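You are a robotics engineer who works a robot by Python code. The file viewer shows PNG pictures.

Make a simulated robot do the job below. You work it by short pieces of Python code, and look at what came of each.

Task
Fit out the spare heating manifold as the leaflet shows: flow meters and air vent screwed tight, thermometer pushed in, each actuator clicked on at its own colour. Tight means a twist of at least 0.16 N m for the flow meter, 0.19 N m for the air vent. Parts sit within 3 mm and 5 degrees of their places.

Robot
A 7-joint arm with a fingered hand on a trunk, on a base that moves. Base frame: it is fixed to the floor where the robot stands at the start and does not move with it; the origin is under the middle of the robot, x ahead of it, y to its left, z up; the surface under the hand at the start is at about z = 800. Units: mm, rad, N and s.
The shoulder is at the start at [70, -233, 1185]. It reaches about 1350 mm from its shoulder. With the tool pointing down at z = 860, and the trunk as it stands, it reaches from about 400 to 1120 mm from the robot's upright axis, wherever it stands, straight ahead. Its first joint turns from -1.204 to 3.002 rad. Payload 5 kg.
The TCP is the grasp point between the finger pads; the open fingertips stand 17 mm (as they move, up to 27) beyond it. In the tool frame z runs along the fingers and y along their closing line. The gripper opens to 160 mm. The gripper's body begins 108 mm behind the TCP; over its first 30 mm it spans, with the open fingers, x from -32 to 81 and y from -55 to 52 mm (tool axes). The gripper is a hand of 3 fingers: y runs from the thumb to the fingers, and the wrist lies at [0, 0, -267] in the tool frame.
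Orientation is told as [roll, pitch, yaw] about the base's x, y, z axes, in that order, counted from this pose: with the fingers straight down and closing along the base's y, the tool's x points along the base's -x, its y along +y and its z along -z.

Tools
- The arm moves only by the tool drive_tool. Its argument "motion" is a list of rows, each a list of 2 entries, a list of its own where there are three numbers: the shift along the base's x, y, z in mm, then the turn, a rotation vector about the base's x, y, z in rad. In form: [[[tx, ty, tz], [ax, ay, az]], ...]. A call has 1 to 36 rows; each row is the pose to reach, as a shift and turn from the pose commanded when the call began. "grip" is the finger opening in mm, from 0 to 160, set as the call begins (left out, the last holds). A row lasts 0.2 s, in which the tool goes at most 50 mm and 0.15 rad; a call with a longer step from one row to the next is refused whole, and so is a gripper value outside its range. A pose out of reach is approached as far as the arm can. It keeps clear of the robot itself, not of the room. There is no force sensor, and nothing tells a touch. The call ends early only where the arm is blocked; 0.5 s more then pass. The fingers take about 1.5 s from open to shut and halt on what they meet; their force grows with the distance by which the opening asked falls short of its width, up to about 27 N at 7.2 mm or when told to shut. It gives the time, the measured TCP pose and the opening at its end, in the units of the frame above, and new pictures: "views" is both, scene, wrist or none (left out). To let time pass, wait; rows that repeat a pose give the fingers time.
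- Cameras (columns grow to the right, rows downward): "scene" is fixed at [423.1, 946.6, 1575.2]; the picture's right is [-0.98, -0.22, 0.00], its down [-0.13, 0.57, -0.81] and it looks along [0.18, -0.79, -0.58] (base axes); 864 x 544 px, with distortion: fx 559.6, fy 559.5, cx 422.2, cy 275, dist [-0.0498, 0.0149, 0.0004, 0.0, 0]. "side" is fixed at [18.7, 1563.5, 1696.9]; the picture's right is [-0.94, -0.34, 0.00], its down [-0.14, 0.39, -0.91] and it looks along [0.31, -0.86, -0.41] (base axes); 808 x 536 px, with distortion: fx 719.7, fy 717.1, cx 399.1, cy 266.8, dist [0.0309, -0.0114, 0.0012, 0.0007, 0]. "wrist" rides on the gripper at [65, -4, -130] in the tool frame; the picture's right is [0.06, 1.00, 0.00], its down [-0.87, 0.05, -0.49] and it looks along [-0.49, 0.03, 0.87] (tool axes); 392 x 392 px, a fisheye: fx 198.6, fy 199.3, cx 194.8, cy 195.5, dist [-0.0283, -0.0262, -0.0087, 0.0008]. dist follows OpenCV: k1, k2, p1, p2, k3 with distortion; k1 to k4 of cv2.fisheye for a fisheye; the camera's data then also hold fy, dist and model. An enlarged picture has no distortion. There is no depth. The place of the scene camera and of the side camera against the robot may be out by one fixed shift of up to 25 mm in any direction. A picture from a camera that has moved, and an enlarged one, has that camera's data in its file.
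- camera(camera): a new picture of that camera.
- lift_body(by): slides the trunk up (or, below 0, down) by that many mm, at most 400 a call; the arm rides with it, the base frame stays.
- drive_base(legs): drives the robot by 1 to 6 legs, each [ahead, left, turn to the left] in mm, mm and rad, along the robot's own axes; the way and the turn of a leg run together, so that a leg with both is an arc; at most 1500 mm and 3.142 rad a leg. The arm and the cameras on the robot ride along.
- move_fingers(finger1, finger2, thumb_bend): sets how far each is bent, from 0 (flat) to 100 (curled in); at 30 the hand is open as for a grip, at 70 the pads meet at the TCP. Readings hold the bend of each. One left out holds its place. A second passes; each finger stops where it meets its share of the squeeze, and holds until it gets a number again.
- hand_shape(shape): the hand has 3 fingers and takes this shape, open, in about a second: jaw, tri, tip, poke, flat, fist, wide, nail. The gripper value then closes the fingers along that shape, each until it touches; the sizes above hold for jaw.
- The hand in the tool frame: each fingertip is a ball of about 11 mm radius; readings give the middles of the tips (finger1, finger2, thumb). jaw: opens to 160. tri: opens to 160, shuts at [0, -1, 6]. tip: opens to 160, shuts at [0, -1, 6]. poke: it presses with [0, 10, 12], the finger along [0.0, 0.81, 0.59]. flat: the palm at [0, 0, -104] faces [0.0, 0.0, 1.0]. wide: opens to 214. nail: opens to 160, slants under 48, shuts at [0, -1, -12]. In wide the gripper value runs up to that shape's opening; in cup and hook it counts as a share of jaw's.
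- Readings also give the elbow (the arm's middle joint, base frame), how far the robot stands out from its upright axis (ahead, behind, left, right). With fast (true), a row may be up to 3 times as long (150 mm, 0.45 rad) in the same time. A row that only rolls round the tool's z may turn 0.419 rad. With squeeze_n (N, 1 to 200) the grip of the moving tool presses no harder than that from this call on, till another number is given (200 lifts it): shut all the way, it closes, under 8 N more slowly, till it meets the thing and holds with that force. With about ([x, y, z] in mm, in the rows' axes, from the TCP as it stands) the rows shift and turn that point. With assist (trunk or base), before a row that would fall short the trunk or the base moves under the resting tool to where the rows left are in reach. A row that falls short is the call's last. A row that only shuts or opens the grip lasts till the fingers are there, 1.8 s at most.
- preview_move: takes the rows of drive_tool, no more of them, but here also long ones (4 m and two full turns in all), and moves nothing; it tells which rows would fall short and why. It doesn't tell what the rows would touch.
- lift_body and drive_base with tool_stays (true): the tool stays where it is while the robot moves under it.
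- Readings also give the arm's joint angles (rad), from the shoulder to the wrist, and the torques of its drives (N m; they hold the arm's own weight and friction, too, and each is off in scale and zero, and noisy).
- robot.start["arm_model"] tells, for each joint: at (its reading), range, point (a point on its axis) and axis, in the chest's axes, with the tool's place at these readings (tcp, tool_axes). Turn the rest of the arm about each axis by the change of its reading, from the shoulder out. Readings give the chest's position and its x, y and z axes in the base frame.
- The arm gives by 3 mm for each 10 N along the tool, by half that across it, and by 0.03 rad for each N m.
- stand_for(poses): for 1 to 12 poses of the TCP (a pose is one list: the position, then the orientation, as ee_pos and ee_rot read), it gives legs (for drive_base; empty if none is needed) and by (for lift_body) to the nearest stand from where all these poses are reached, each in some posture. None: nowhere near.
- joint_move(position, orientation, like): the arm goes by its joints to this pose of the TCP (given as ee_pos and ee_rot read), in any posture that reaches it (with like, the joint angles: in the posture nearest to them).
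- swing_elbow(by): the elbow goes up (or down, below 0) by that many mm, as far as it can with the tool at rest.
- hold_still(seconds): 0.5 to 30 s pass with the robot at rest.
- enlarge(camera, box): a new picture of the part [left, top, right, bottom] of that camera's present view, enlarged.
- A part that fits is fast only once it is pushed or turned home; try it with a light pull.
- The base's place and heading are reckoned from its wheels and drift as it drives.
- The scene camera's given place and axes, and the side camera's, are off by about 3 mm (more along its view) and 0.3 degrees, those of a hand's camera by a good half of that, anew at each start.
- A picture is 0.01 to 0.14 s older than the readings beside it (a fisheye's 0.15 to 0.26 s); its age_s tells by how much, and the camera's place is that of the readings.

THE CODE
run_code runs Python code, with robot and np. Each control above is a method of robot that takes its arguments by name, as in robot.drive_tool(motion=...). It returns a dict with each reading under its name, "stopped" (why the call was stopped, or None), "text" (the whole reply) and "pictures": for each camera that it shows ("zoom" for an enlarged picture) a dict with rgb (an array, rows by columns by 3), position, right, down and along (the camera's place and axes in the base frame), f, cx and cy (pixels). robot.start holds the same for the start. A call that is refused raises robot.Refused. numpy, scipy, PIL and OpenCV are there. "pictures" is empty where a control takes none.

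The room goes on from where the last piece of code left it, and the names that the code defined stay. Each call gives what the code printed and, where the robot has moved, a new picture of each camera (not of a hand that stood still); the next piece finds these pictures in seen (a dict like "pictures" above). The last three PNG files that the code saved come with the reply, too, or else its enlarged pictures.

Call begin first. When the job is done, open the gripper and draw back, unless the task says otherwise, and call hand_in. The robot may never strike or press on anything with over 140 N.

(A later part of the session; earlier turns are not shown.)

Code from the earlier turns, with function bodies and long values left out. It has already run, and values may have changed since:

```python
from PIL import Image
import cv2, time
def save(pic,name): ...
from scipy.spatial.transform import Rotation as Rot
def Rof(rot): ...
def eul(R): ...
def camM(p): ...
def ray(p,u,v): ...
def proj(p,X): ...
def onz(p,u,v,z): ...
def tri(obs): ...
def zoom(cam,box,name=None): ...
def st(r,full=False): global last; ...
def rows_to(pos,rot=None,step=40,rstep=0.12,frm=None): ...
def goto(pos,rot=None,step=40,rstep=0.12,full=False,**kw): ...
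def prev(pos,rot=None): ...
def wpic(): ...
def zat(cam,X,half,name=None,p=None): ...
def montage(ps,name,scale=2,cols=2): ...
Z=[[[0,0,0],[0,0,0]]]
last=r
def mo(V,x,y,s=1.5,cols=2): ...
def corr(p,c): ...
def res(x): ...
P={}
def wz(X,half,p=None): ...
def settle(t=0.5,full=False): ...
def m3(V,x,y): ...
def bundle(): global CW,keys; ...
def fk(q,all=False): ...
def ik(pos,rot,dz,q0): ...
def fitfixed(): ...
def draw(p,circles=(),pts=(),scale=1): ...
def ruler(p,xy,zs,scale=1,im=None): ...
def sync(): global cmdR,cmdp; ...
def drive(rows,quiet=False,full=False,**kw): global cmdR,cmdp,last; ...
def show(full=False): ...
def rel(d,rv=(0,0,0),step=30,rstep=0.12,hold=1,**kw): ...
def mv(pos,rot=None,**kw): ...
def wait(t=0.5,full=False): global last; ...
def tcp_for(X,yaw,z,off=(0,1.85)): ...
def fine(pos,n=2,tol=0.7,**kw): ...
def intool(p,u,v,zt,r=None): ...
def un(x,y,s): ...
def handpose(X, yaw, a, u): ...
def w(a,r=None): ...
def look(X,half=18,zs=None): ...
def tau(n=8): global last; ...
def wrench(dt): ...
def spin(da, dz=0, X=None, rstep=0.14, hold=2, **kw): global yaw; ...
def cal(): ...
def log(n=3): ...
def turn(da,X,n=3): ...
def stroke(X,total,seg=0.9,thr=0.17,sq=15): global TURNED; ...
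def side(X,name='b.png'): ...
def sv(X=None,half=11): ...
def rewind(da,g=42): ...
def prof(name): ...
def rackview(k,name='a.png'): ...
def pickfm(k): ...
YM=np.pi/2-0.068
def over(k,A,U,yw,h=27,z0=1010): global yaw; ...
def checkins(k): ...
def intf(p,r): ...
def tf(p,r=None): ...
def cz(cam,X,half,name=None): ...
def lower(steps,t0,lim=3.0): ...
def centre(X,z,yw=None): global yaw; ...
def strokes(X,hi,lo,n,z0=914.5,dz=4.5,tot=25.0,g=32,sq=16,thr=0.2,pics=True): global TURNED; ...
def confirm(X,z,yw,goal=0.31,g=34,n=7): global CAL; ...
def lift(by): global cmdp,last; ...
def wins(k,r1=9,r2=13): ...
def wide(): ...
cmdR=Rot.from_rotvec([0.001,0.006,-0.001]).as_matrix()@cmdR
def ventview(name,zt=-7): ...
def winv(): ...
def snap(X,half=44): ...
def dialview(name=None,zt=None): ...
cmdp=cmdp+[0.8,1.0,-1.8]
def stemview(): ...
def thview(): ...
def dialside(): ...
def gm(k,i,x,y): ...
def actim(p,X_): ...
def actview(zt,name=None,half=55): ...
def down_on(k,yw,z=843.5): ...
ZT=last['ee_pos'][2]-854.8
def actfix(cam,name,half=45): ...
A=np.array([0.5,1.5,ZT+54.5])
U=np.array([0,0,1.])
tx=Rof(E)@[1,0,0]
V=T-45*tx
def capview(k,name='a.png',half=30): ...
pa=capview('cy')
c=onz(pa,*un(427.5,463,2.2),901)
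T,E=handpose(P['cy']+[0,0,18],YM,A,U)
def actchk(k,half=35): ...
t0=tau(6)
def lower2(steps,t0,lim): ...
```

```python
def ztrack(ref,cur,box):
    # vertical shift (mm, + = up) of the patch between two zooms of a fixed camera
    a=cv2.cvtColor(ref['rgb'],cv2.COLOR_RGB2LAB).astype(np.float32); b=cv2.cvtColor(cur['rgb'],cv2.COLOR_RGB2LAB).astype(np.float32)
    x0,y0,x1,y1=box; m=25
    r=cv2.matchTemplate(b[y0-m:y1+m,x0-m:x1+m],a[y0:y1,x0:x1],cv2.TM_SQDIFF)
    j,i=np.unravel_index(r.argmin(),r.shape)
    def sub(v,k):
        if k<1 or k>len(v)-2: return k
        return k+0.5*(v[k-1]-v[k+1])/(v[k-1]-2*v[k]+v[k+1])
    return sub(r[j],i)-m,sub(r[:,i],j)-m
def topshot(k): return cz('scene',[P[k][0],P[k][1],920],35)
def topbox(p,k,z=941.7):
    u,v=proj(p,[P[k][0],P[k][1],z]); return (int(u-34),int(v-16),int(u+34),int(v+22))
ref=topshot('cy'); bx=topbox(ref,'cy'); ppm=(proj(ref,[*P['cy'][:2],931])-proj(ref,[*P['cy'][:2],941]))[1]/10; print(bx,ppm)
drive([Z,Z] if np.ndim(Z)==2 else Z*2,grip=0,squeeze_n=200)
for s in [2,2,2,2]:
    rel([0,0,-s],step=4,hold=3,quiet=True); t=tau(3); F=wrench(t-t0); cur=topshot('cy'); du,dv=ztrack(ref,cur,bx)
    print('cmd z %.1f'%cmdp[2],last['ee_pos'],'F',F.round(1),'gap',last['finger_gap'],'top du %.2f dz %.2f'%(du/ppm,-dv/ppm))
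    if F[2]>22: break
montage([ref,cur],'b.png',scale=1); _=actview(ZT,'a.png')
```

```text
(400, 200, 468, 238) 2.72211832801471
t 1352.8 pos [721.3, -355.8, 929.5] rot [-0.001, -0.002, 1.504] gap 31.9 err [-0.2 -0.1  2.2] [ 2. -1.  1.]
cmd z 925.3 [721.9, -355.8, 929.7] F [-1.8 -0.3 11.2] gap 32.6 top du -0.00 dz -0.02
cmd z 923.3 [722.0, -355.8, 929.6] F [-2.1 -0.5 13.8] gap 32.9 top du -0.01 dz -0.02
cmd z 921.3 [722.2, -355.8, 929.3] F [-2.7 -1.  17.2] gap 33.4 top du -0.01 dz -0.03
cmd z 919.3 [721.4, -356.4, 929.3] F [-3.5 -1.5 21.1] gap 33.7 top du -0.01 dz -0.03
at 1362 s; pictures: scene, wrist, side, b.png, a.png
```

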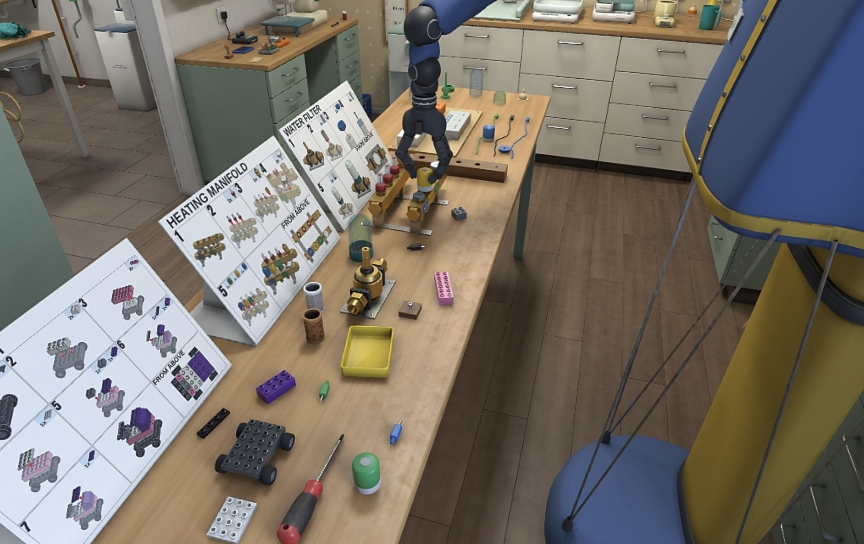

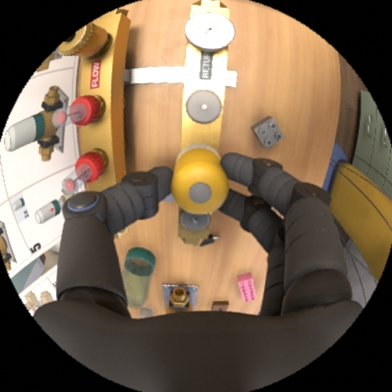

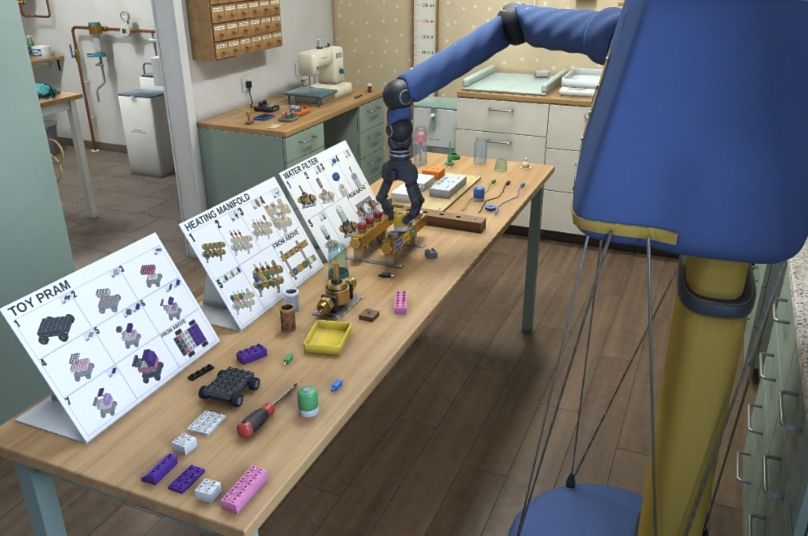

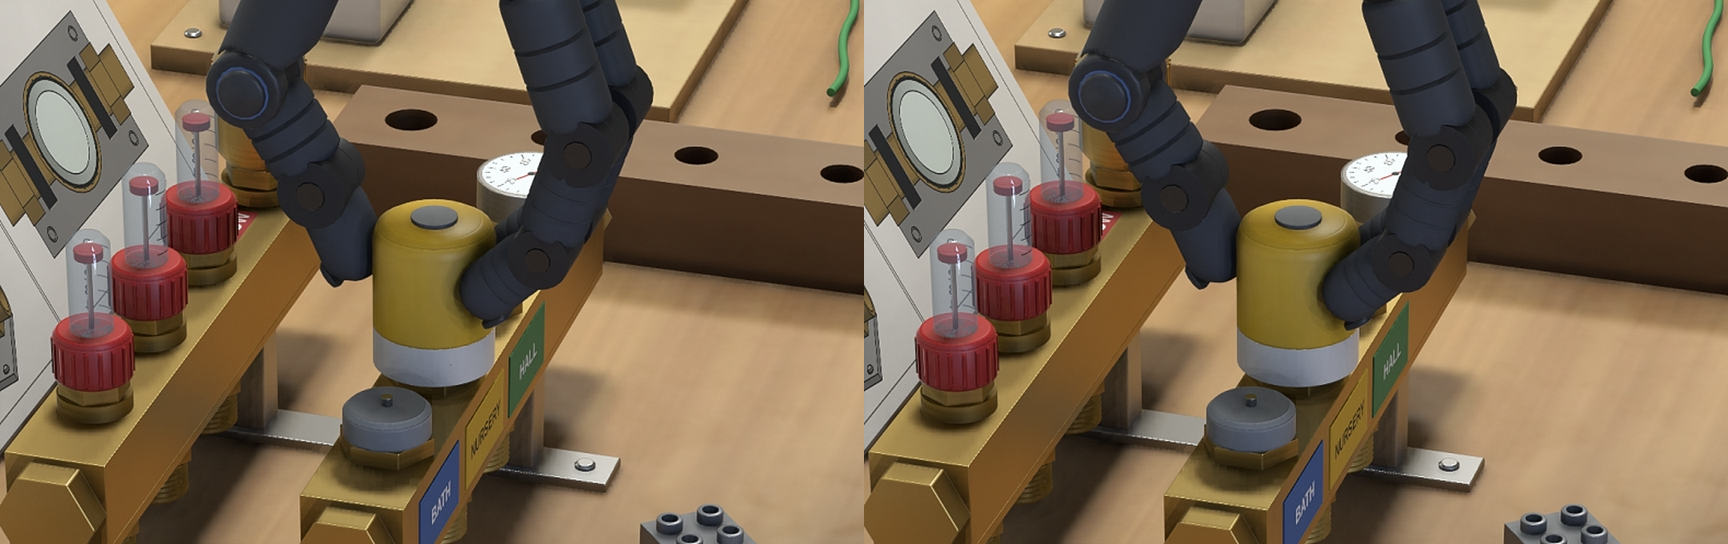

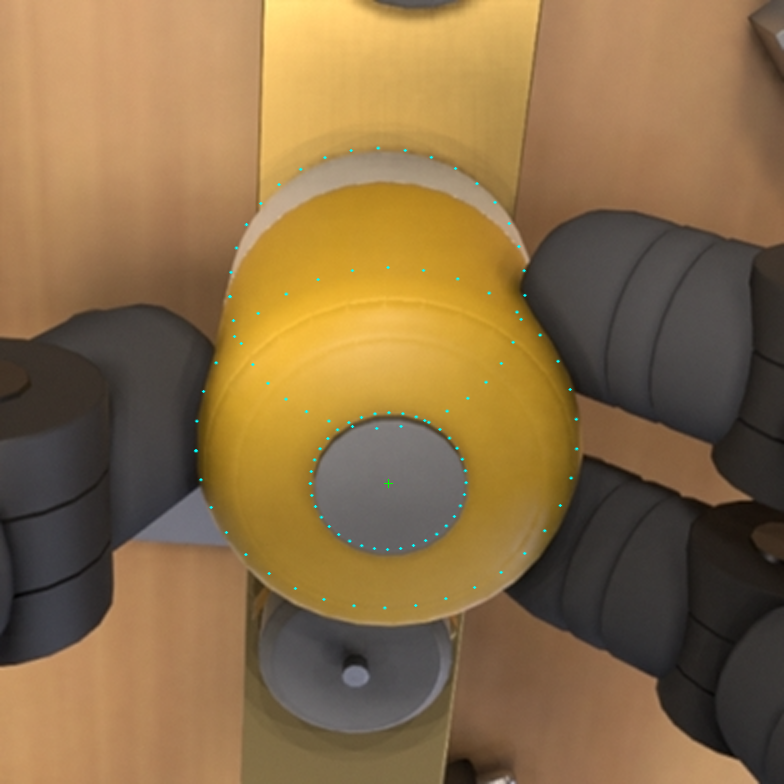

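```python
for s in [4,3,2,1.2,1.2,1.2,1.2]:
    rel([0,0,s],step=4,hold=3,quiet=True); t=tau(4); F=wrench(t-t0); cur=topshot('cy'); du,dv=ztrack(ref,cur,bx)
    print('cmd z %.1f'%cmdp[2],last['ee_pos'],'F',F.round(1),'gap',last['finger_gap'],'top du %.2f dz %.2f'%(du/ppm,-dv/ppm))
    if F[2]<-3.5 or -dv/ppm>0.8: break
montage([ref,cur],'b.png',scale=1)
```

```text
cmd z 923.3 [721.3, -356.4, 929.7] F [-1.1 -2.4 10.4] gap 33.7 top du -0.00 dz -0.03
cmd z 926.3 [720.7, -356.4, 929.9] F [-0.7  0.4  4.4] gap 33.9 top du 0.01 dz -0.02
cmd z 928.3 [720.7, -356.5, 930.1] F [0.1 1.6 0.3] gap 33.4 top du 0.02 dz -0.02
cmd z 929.5 [720.7, -356.5, 930.3] F [ 0.1  1.7 -3. ] gap 33.3 top du 0.02 dz -0.02
cmd z 930.7 [720.4, -356.5, 930.5] F [ 2.8  2.  -5.4] gap 33.2 top du 0.03 dz -0.02
at 1377 s; pictures: scene, wrist, side, b.png
```

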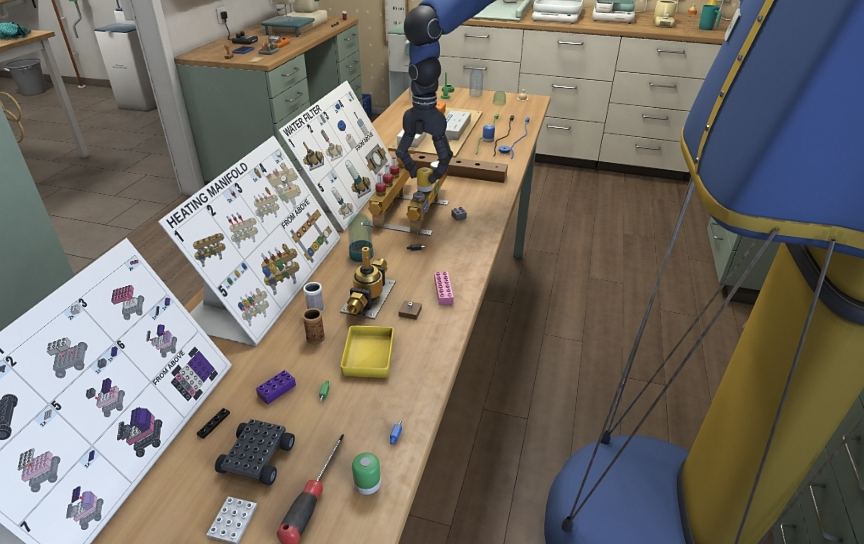

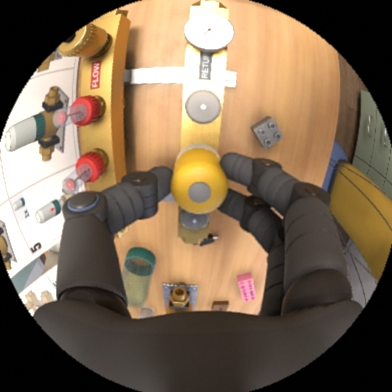

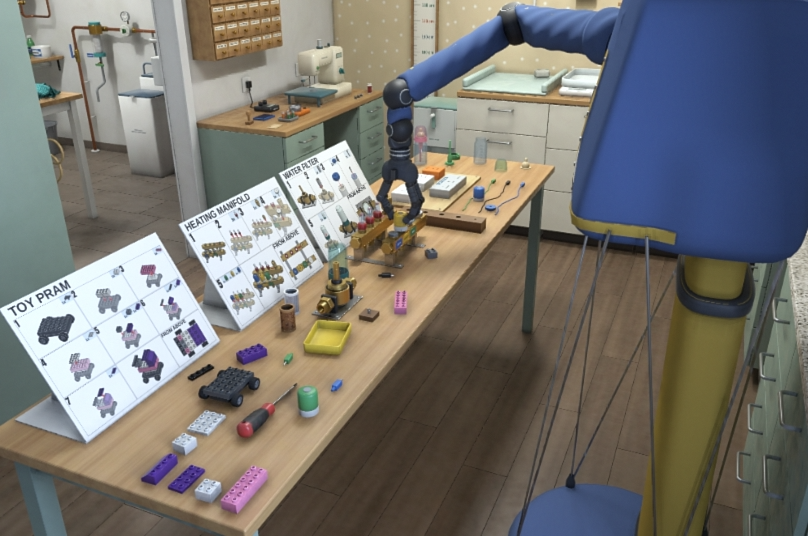

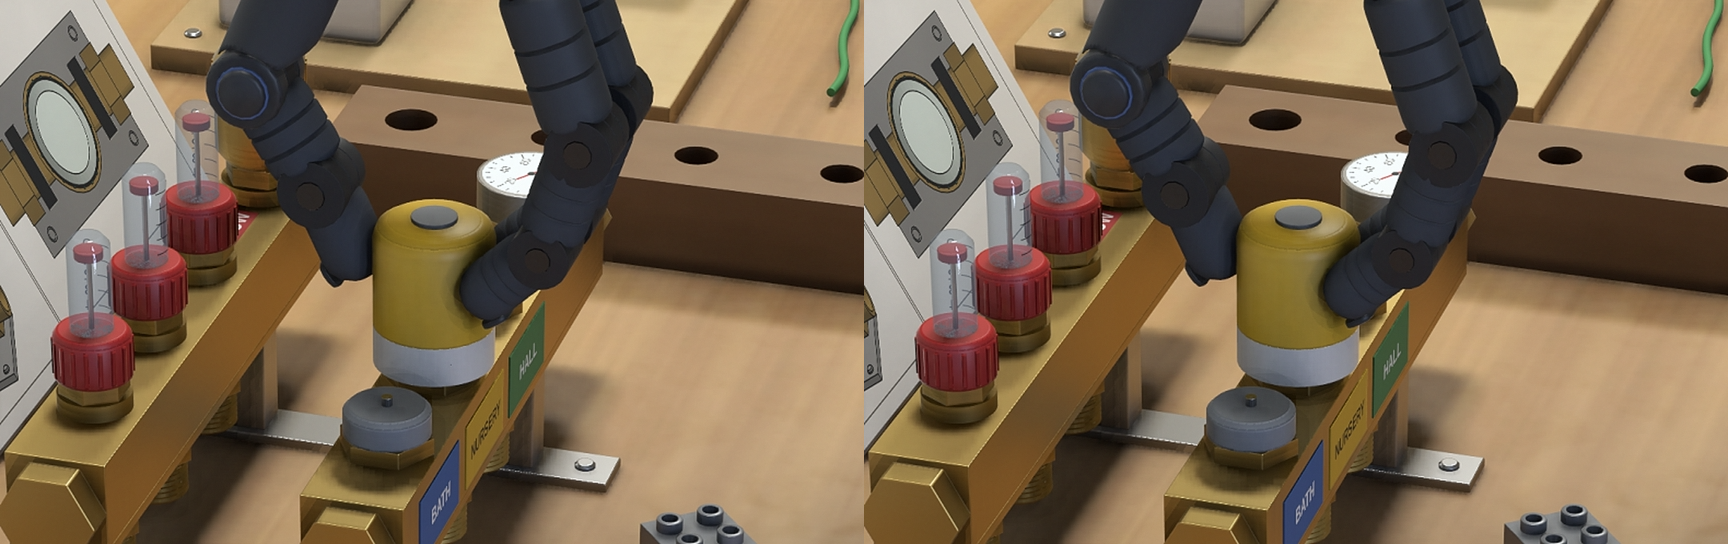

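```python
def step_track(s,k):
    rel([0,0,s],step=4,hold=3,quiet=True); t=tau(4); F=wrench(t-t0); cur=topshot(k); du,dv=ztrack(ref,cur,bx)
    print('cmd z %.1f'%cmdp[2],last['ee_pos'],'F',F.round(1),'gap',last['finger_gap'],'top du %.2f dz %.2f'%(du/ppm,-dv/ppm)); return F,-dv/ppm,cur
F,dz,cur=step_track(1.0,'cy')
if dz<0.3:
    step_track(-7,'cy'); F,dz,cur=step_track(3.3,'cy')
```

```text
cmd z 931.7 [721.2, -357.9, 930.4] F [ 1.8  2.  -7.9] gap 33.0 top du 0.02 dz -0.01
cmd z 924.7 [720.6, -356.4, 929.7] F [-1.4  0.8  7.7] gap 33.1 top du 0.00 dz -0.02
cmd z 928.0 [720.4, -356.4, 929.9] F [2.2 1.7 2.4] gap 33.1 top du 0.03 dz -0.02
at 1386 s; pictures: scene, wrist, side, 2020_zoom.png, 2027_zoom.png, 2034_zoom.png
```

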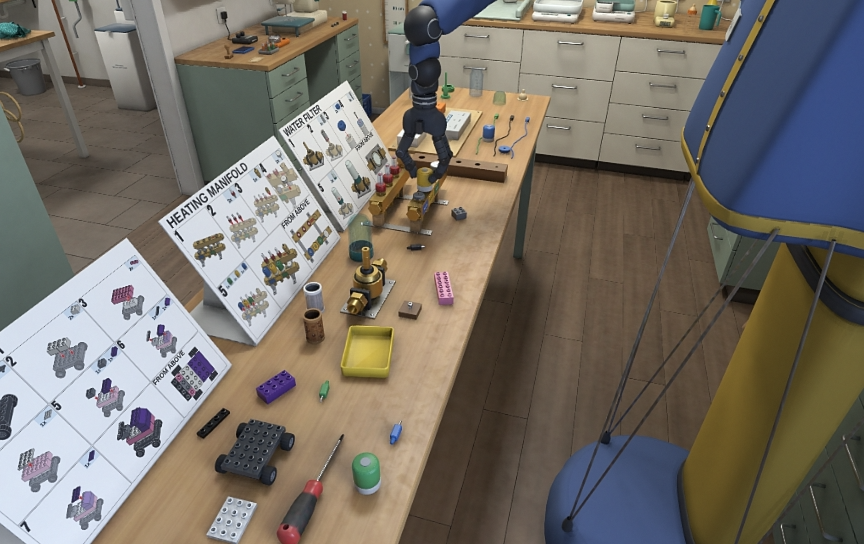

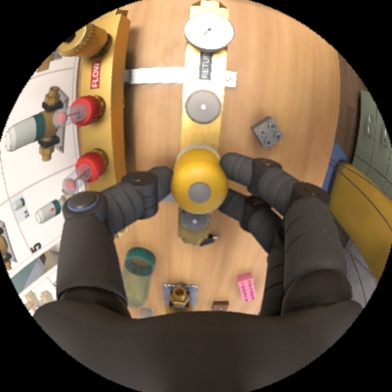

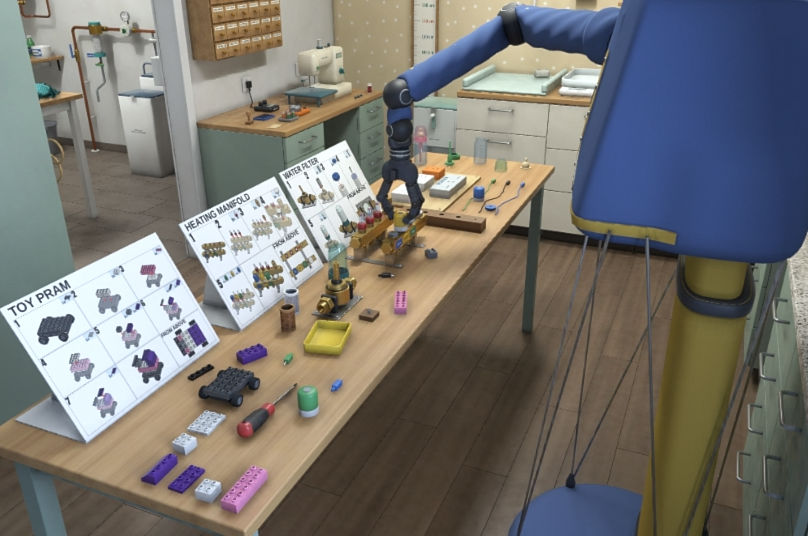

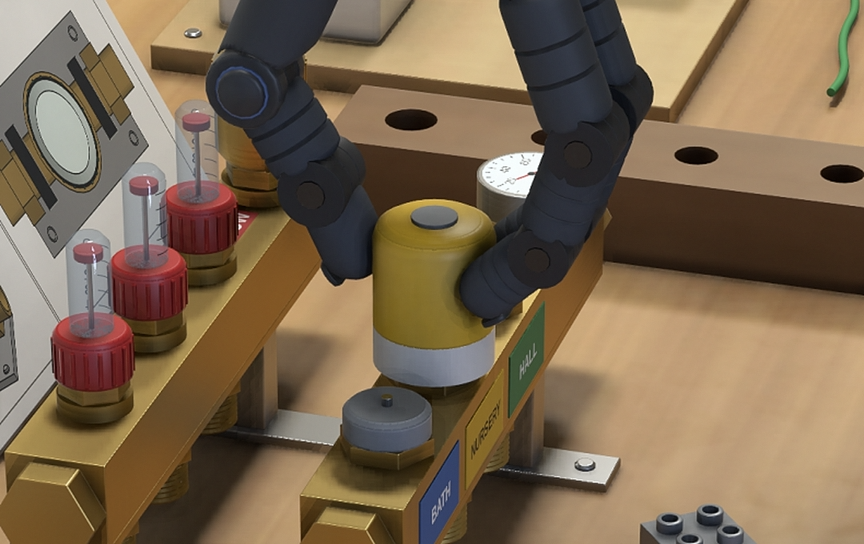

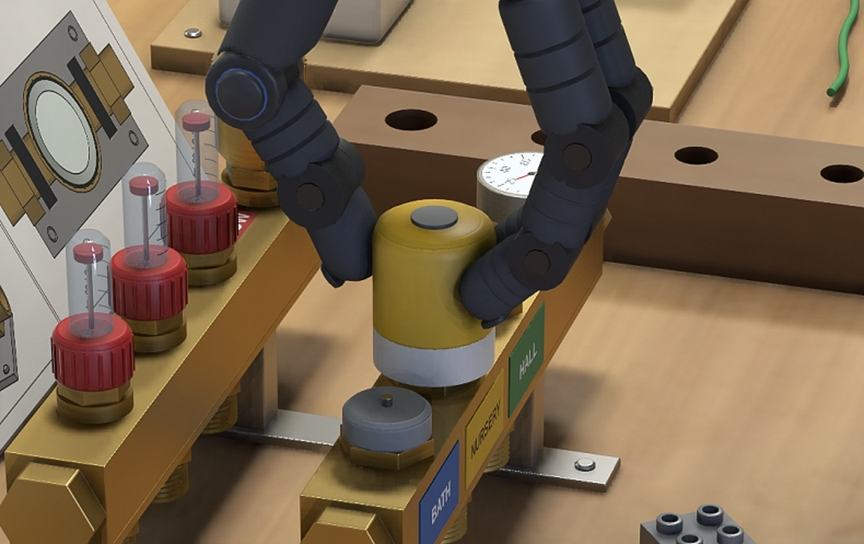

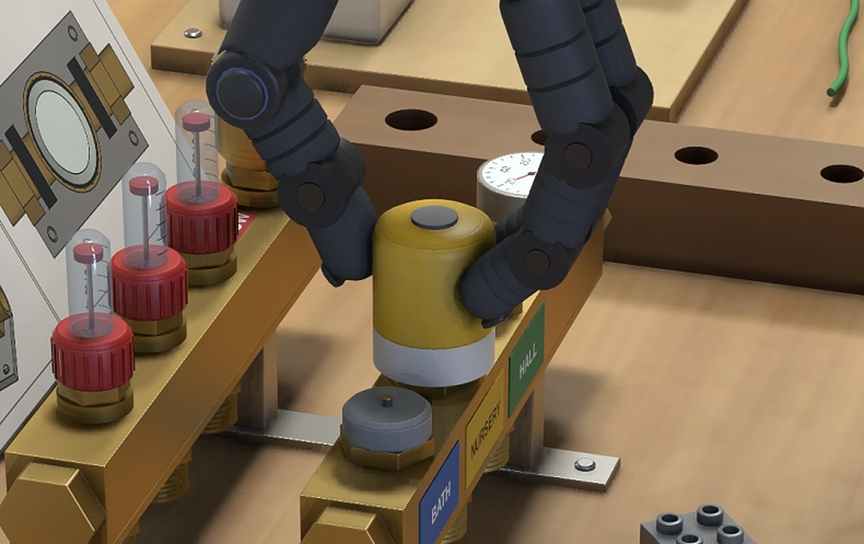

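```python
ZZ=[Z,Z] if np.ndim(Z)==2 else Z*2
drive(ZZ,grip=44,squeeze_n=20); drive(ZZ,grip=56); 
rel([0,0,40],step=8,quiet=True); rel([0,0,65],step=20,quiet=True); wait(0.8,True)
cur=topshot('cy'); print(np.array(ztrack(ref,cur,bx))/ppm)
c=P['cy']
for cam,nm in (('scene','b.png'),('side','c.png')):
    p=cz(cam,[c[0],c[1],905],35); Image.fromarray(draw(p,[([c[0],c[1],942],8),([c[0],c[1],888],20.5)],scale=1.4)).save(nm)
p=cz('scene',P['ab']-[0,0,25],40); Image.fromarray(draw(p,[(P['ab'],8)],scale=1.4)).save('a.png')
print(last['chest position'])
```

```text
t 1387.1 pos [719.8, -357.1, 928.6] rot [-0.002, 0.0, 1.504] gap 43.5 err [-1.7 -1.4  0.6] [-0. -2.  1.]
t 1388.0 pos [720.0, -357.1, 928.6] rot [-0.002, 0.0, 1.504] gap 55.0 err [-1.5 -1.4  0.6] [-0. -2.  1.]
t 1391.7 pos [721.1, -356.0, 1033.7] rot [-0.002, 0.0, 1.504] gap 55.2 err [-0.4 -0.3  0.7] [-0. -2.  1.]
   q [1.751, 0.906, -1.981, 1.866, -1.279, 0.021, -0.564] tau [39.02, -3.88, 17.3, -0.25, -0.22, -0.3, -0.03] 
   tips [[14.4, 37.6, 7.0], [-14.7, 38.2, 6.6], [0.5, -39.3, 4.9]]
[-0.01 -0.01]
[6.1, -6.3, 1467.1]
at 1392 s; pictures: scene, wrist, side, b.png, c.png, a.png
```

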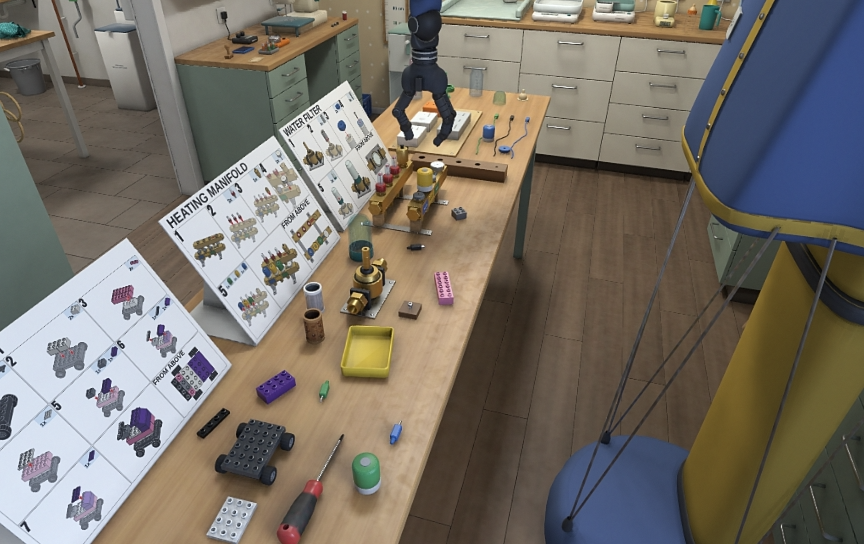

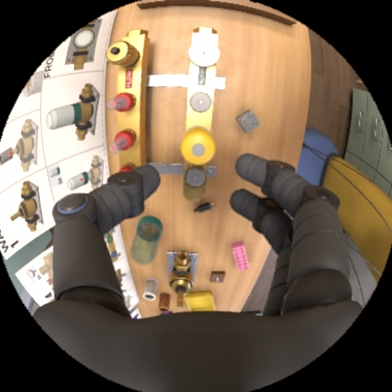

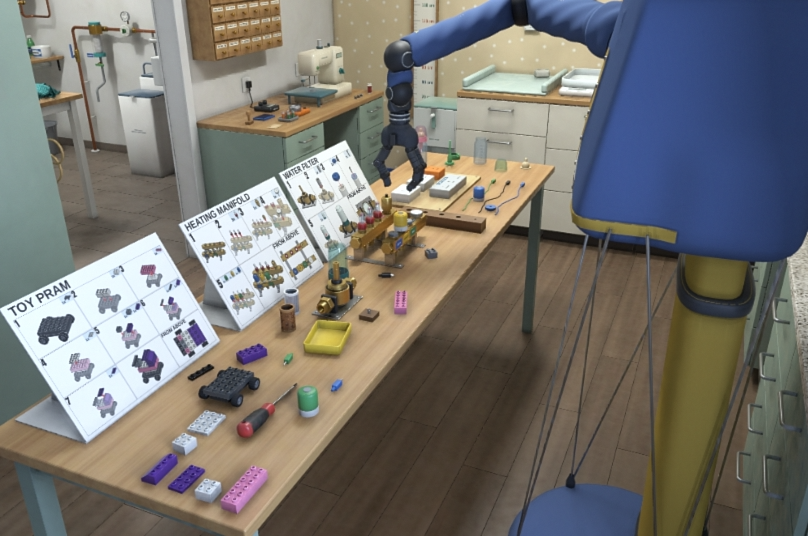

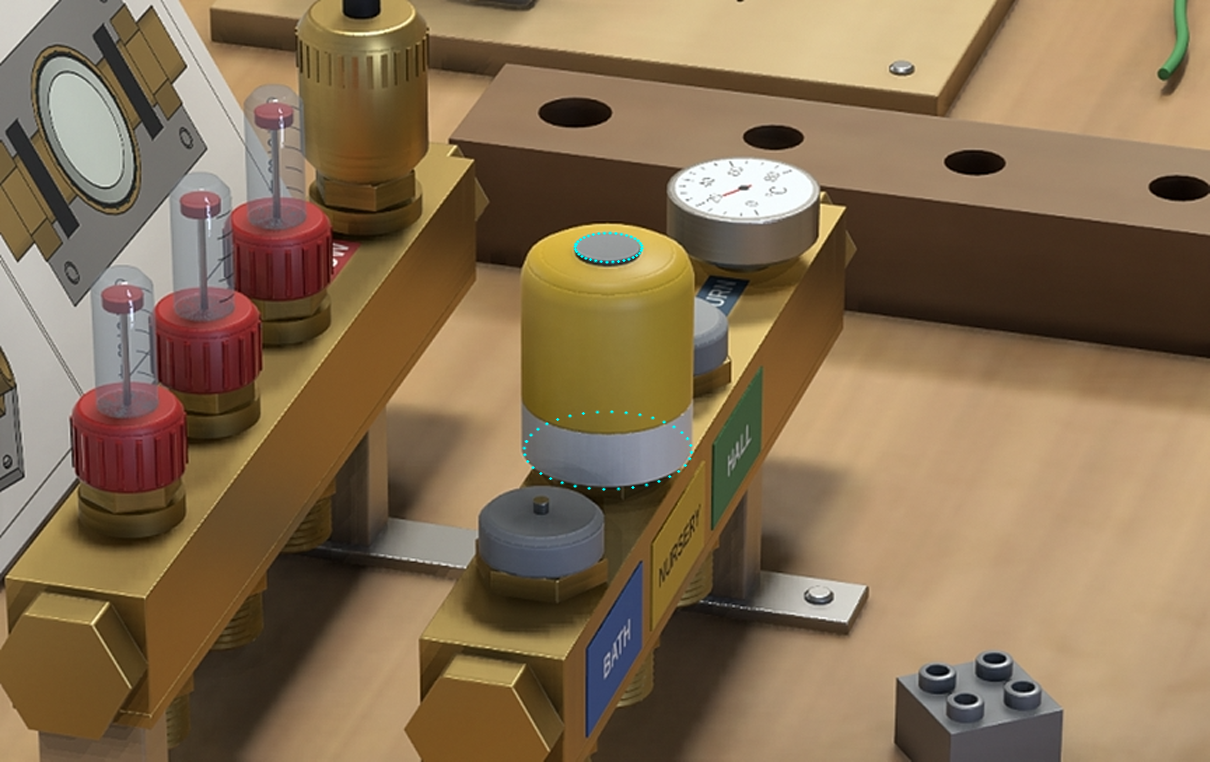

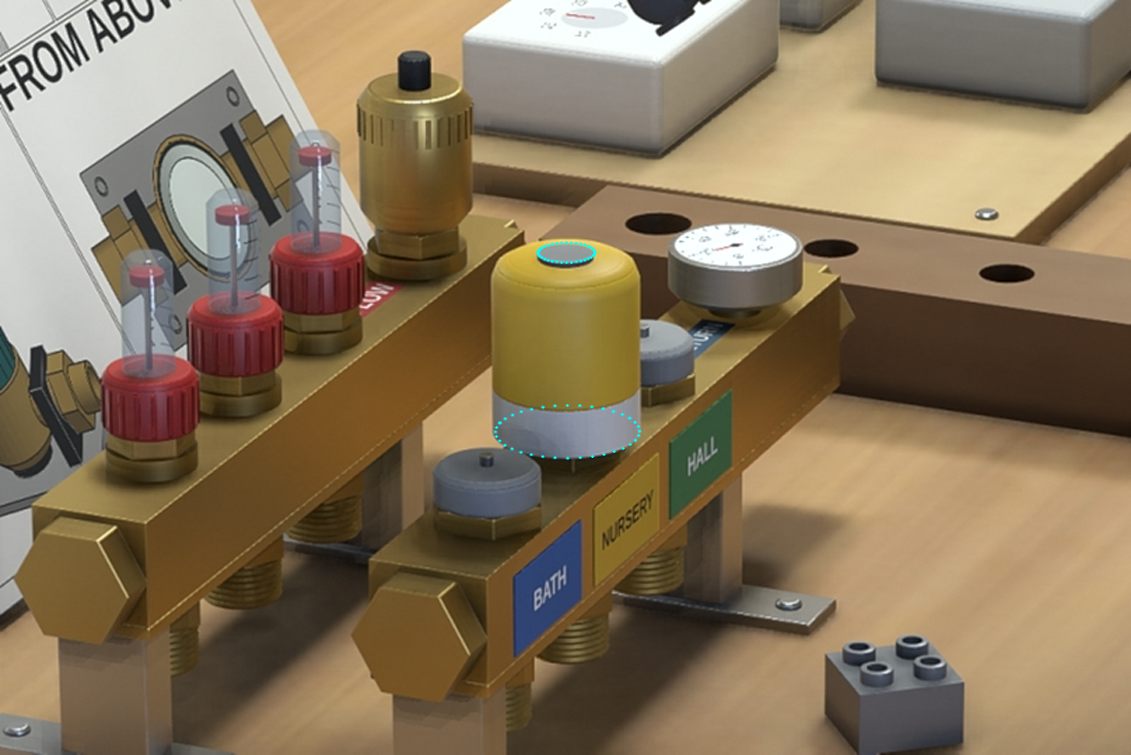

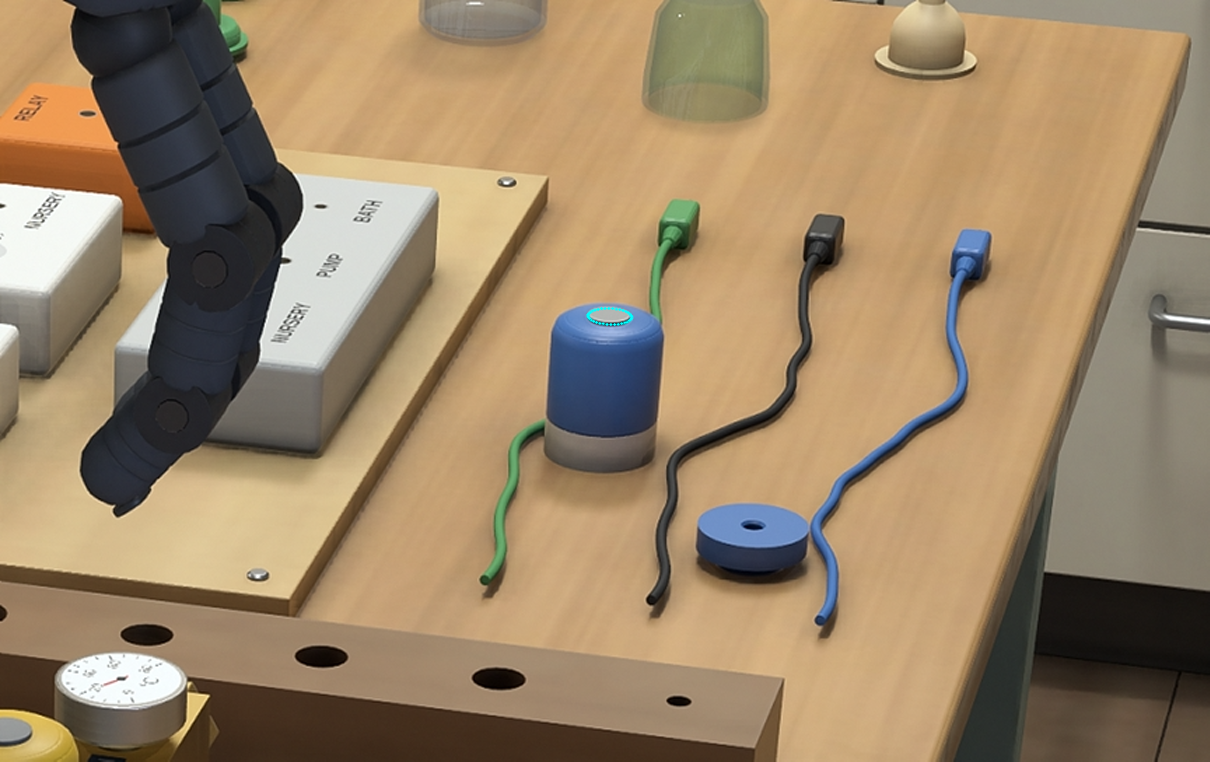

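```python
P['ab']=np.array([619.3,-930,854.8])
def prev(targets):
    rows=[]
    for pos,yw in targets:
        rv=Rot.from_matrix(Rof([0,0,yw])@cmdR.T).as_rotvec()
        rows.append([list(map(float,np.array(pos)-cmdp)),list(map(float,rv))])
    print(robot.preview_move(motion=rows)['text'])
for yw in (YM,YM-0.5):
    prev([([620,-600,1030],yw),([620,-928,1000],yw),([620,-928,900],yw),([620,-928,843],yw)])
print([ (j['range']) for j in robot.start['arm_model']['joints']] if 'joints' in robot.start['arm_model'] else robot.start['arm_model'])
```

```text
every row is in reach
fingertips at the last pose, as now bent (base frame): [[581.0, -940.0, 836.0], [583.0, -911.0, 837.0], [659.0, -931.0, 839.0]]
every row is in reach
fingertips at the last pose, as now bent (base frame): [[579.0, -920.0, 836.0], [595.0, -895.0, 837.0], [653.0, -950.0, 839.0]]
{'at': [2.36579, 0.64036, -2.02284, 1.86419, -1.46136, 0.60301, 1.11195], 'range': [[-1.15192, 2.96706], [-0.40143, 2.56563], [-2.56563, 2.56563], [0.03491, 2.51327], [-1.46608, 1.46608], [-2.00713, 2.00713], [-3.00197, 3.00197]], 'point': [[65.2, -140.7, 1.3], [65.2, -228.7, 1.7], [159.4, -329.0, 98.9], [405.2, -535.8, 328.6], [643.6, -183.4, 311.2], [692.0, -207.6, 234.1], [692.4, -208.0, 179.1]], 'axis': [[0.0, -1.0, 0.0038], [0.7167, -0.0027, -0.6974], [0.5592, -0.5954, 0.5769], [-0.4627, 0.3533, 0.8131], [0.7342, -0.3613, 0.5748], [0.4434, 0.8963, -0.0029], [0.0071, -0.0068, -1.0]], 'slides': [False, False, False, False, False, False, False], 'tcp': [693.9, -209.5, -32.6], 'tool_axes': [[-1.0, 0.0004, -0.0071], [0.0004, 1.0, -0.0068], [0.0071, -0.0068, -1.0]]}
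at 1392 s; pictures: scene, wrist, side
```

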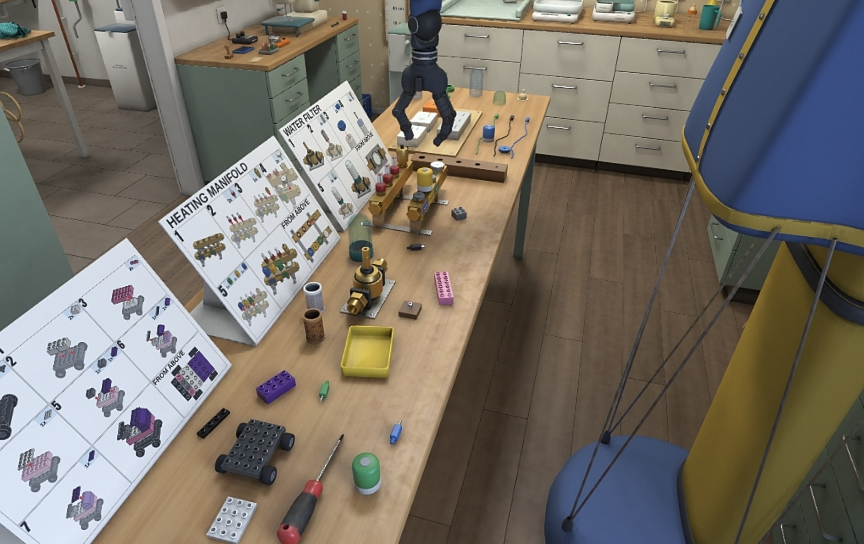

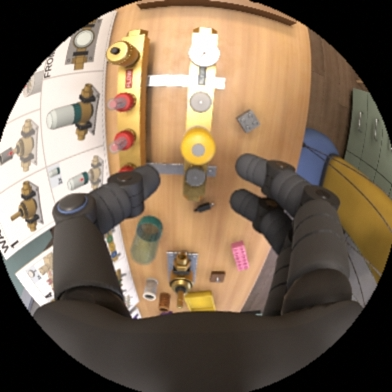

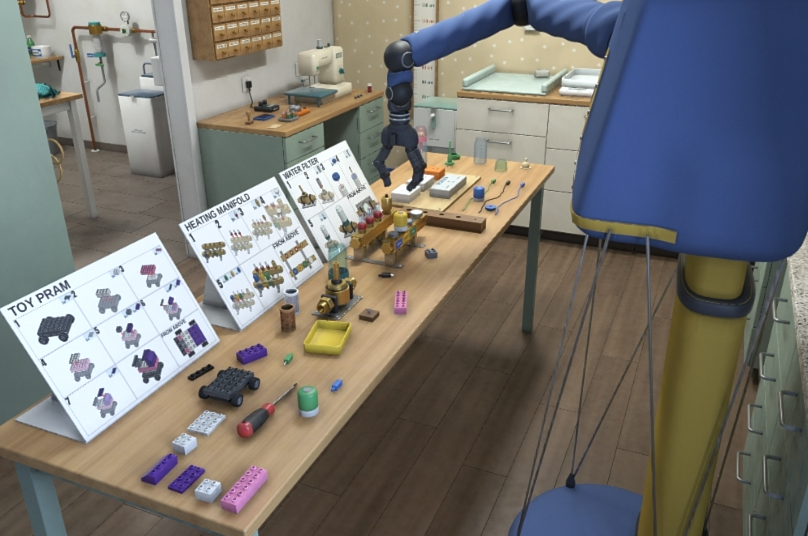

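```python
mv([640,-600,1030],[0,0,YM],step=30,grip=60,quiet=True)
mv([621,-925,1000],step=30,quiet=True); mv([621,-925,915],step=15,quiet=True); wait(1.2,True); print(last['chest position'])
pa=cz('wrist',P['ab']-[0,0,15],45); Image.fromarray(actim(pa,P['ab'])).save('a.png')
```

```text
t 1400.0 pos [620.8, -926.6, 915.2] rot [-0.002, 0.0, 1.504] gap 58.9 err [-0.2 -1.6  0.2] [-0. -2.  1.]
   q [1.501, 1.307, -1.957, 1.093, -1.148, 0.183, -1.676] tau [25.38, 1.64, 13.2, -3.75, -0.2, -0.51, 0.14] 
   tips [[15.4, 40.5, 7.2], [-14.5, 40.1, 7.2], [-0.1, -41.3, 4.9]]
[4.7, -9.5, 1472.9]
at 1400 s; pictures: scene, wrist, side, a.png
```

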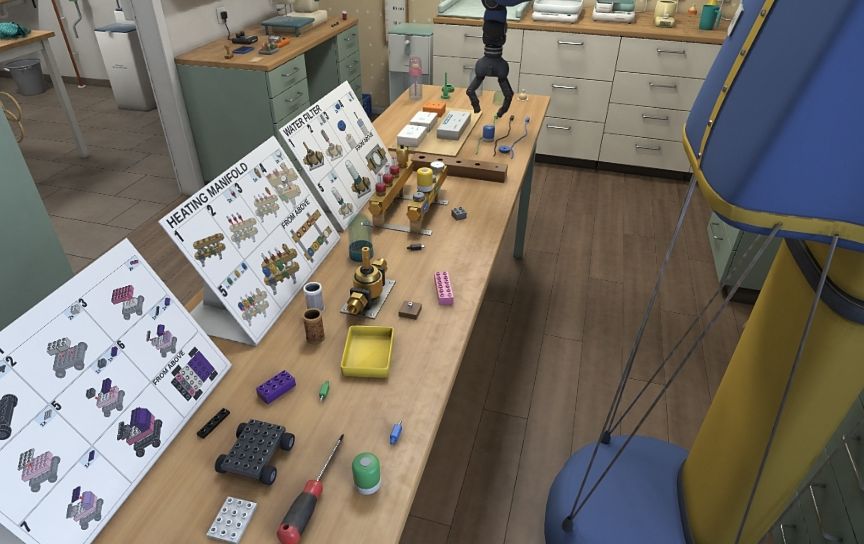

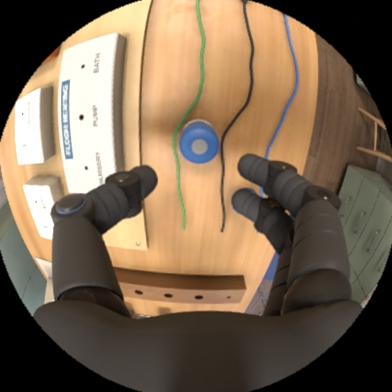

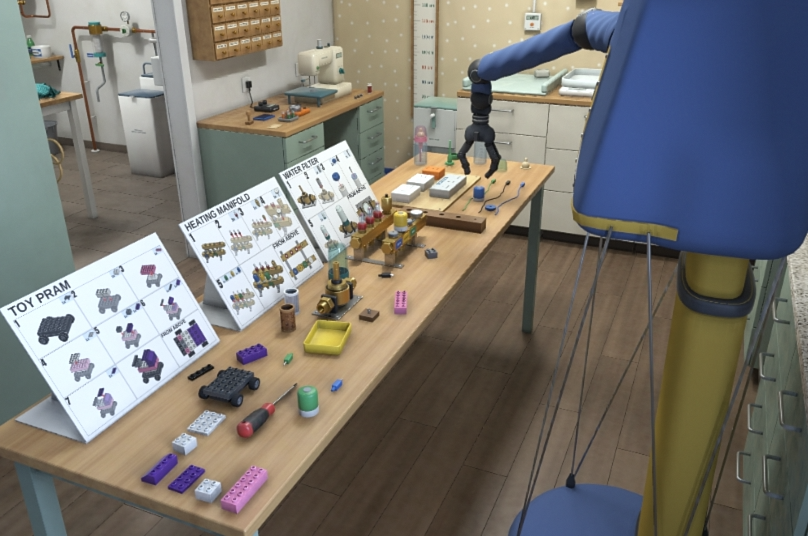

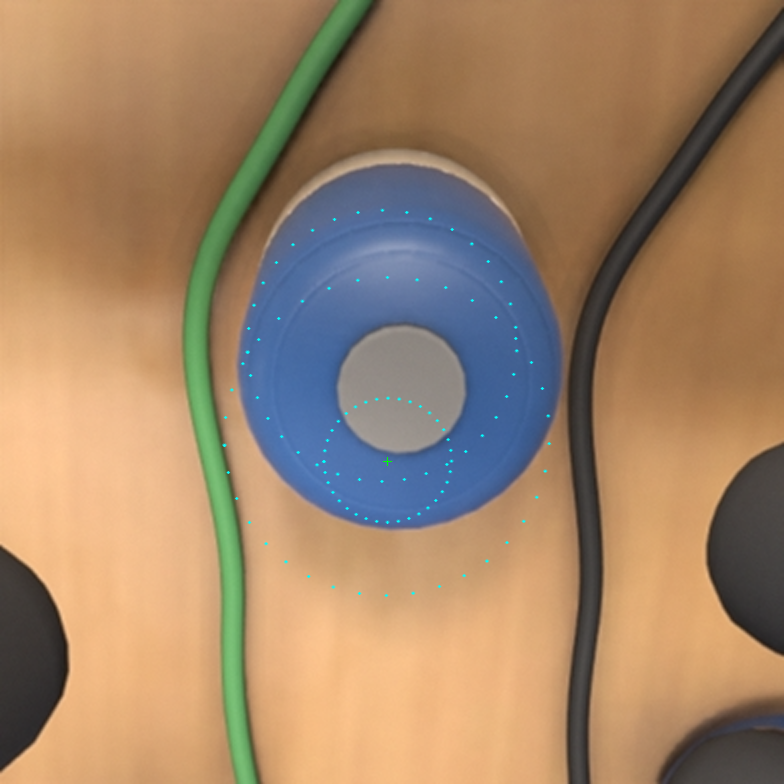

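```python
c=onz(pa,*un(401.5,389,2),854.8); print(c); P['ab']=np.array(c)
_=down_on('ab',YM)
```

```text
[ 617.59 -939.06  854.8 ]
t 1401.7 pos [617.6, -938.4, 873.1] rot [-0.002, 0.0, 1.504] gap 58.9 err [-1.8  0.3 -0.4] [-0. -2.  1.]
t 1404.4 pos [619.9, -939.4, 843.4] rot [-0.002, -0.002, 1.504] gap 58.9 err [-1.2 -0.5 -0.5] [ 2. -2.  1.]
t 1406.5 pos [618.3, -938.8, 842.8] rot [-0.002, 0.0, 1.504] gap 58.9 err [-1.3 -0.7 -0.8] [-0. -2.  1.]
   q [1.356, 1.236, -1.974, 0.972, -1.009, 0.262, -1.674] tau [27.22, 6.49, 11.33, -5.04, -0.25, -0.36, 0.03] 
   tips [[15.4, 40.5, 7.2], [-14.5, 40.1, 7.2], [-0.1, -41.3, 4.9]]
at 1407 s; pictures: scene, wrist, side, a.png
```

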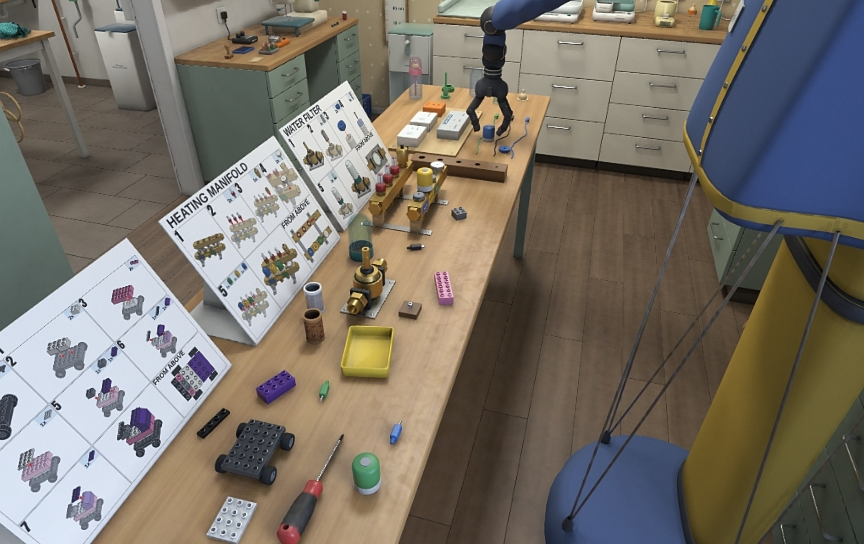

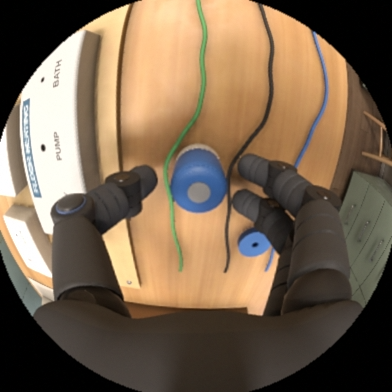

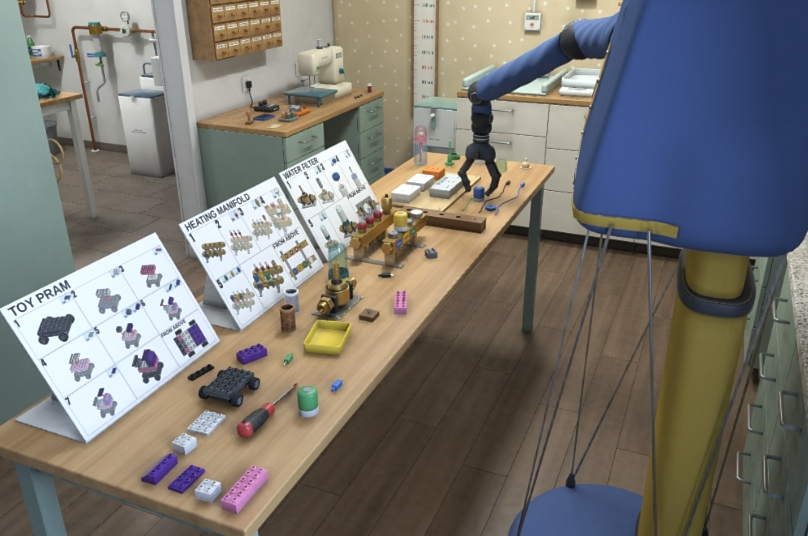

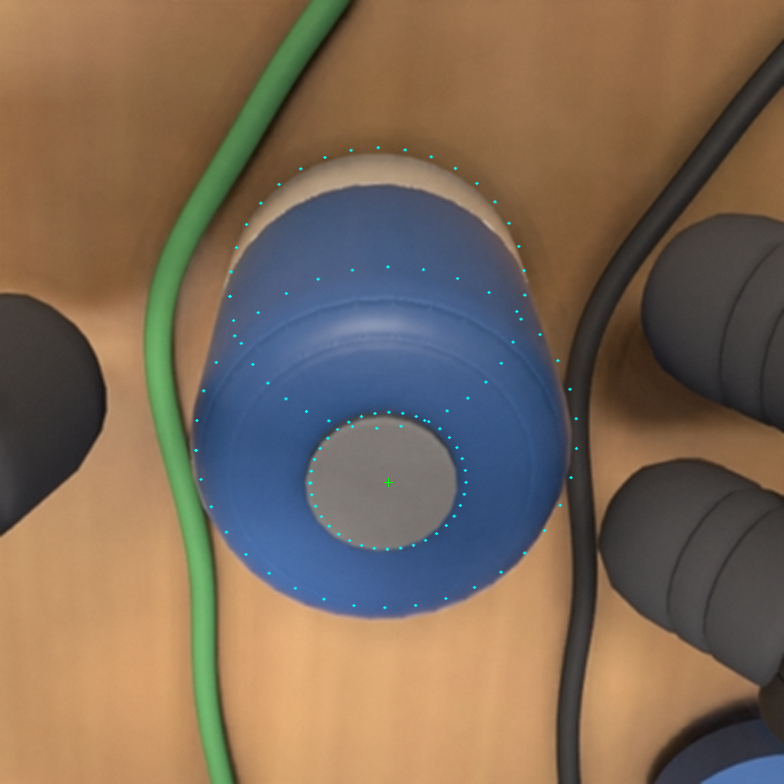

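```python
drive(ZZ,grip=44,squeeze_n=20); drive(ZZ,grip=0,squeeze_n=20); wait(1.0,True)
ZT=last['ee_pos'][2]-854.8; print(ZT)
rel([0,0,24],step=8,quiet=True); rel([0,0,60],step=20,quiet=True); wait(1.0,True)
_=actview(ZT,'a.png'); ps=actfix('scene','b.png')
```

```text
t 1407.8 pos [618.3, -938.8, 842.8] rot [-0.002, 0.0, 1.504] gap 44.6 err [-1.3 -0.7 -0.8] [-0. -2.  1.]
t 1409.1 pos [618.5, -938.7, 842.8] rot [-0.002, 0.0, 1.504] gap 34.1 err [-1.1 -0.6 -0.8] [-0. -2.  1.]
t 1410.1 pos [618.3, -938.8, 842.7] rot [-0.002, -0.002, 1.504] gap 34.1 err [-1.3 -0.7 -0.9] [ 2. -2.  1.]
   q [1.356, 1.236, -1.974, 0.972, -1.009, 0.262, -1.674] tau [27.94, 7.12, 10.96, -5.75, -0.25, -0.5, 0.1] 
   tips [[15.6, 25.5, 6.3], [-15.4, 27.4, 6.0], [0.3, -28.4, 4.3]]
-12.099999999999909
t 1413.5 pos [620.7, -938.9, 925.0] rot [-0.002, 0.0, 1.504] gap 33.8 err [ 1.1 -0.8 -2.6] [-0. -2.  1.]
   q [1.492, 1.304, -1.939, 1.058, -1.161, 0.19, -1.707] tau [26.66, 1.95, 14.37, -3.89, -0.22, -0.46, -0.02] 
   tips [[15.6, 25.5, 6.3], [-15.4, 27.4, 6.0], [0.3, -28.4, 4.3]]
at 1413 s; pictures: scene, wrist, side, a.png, b.png
```

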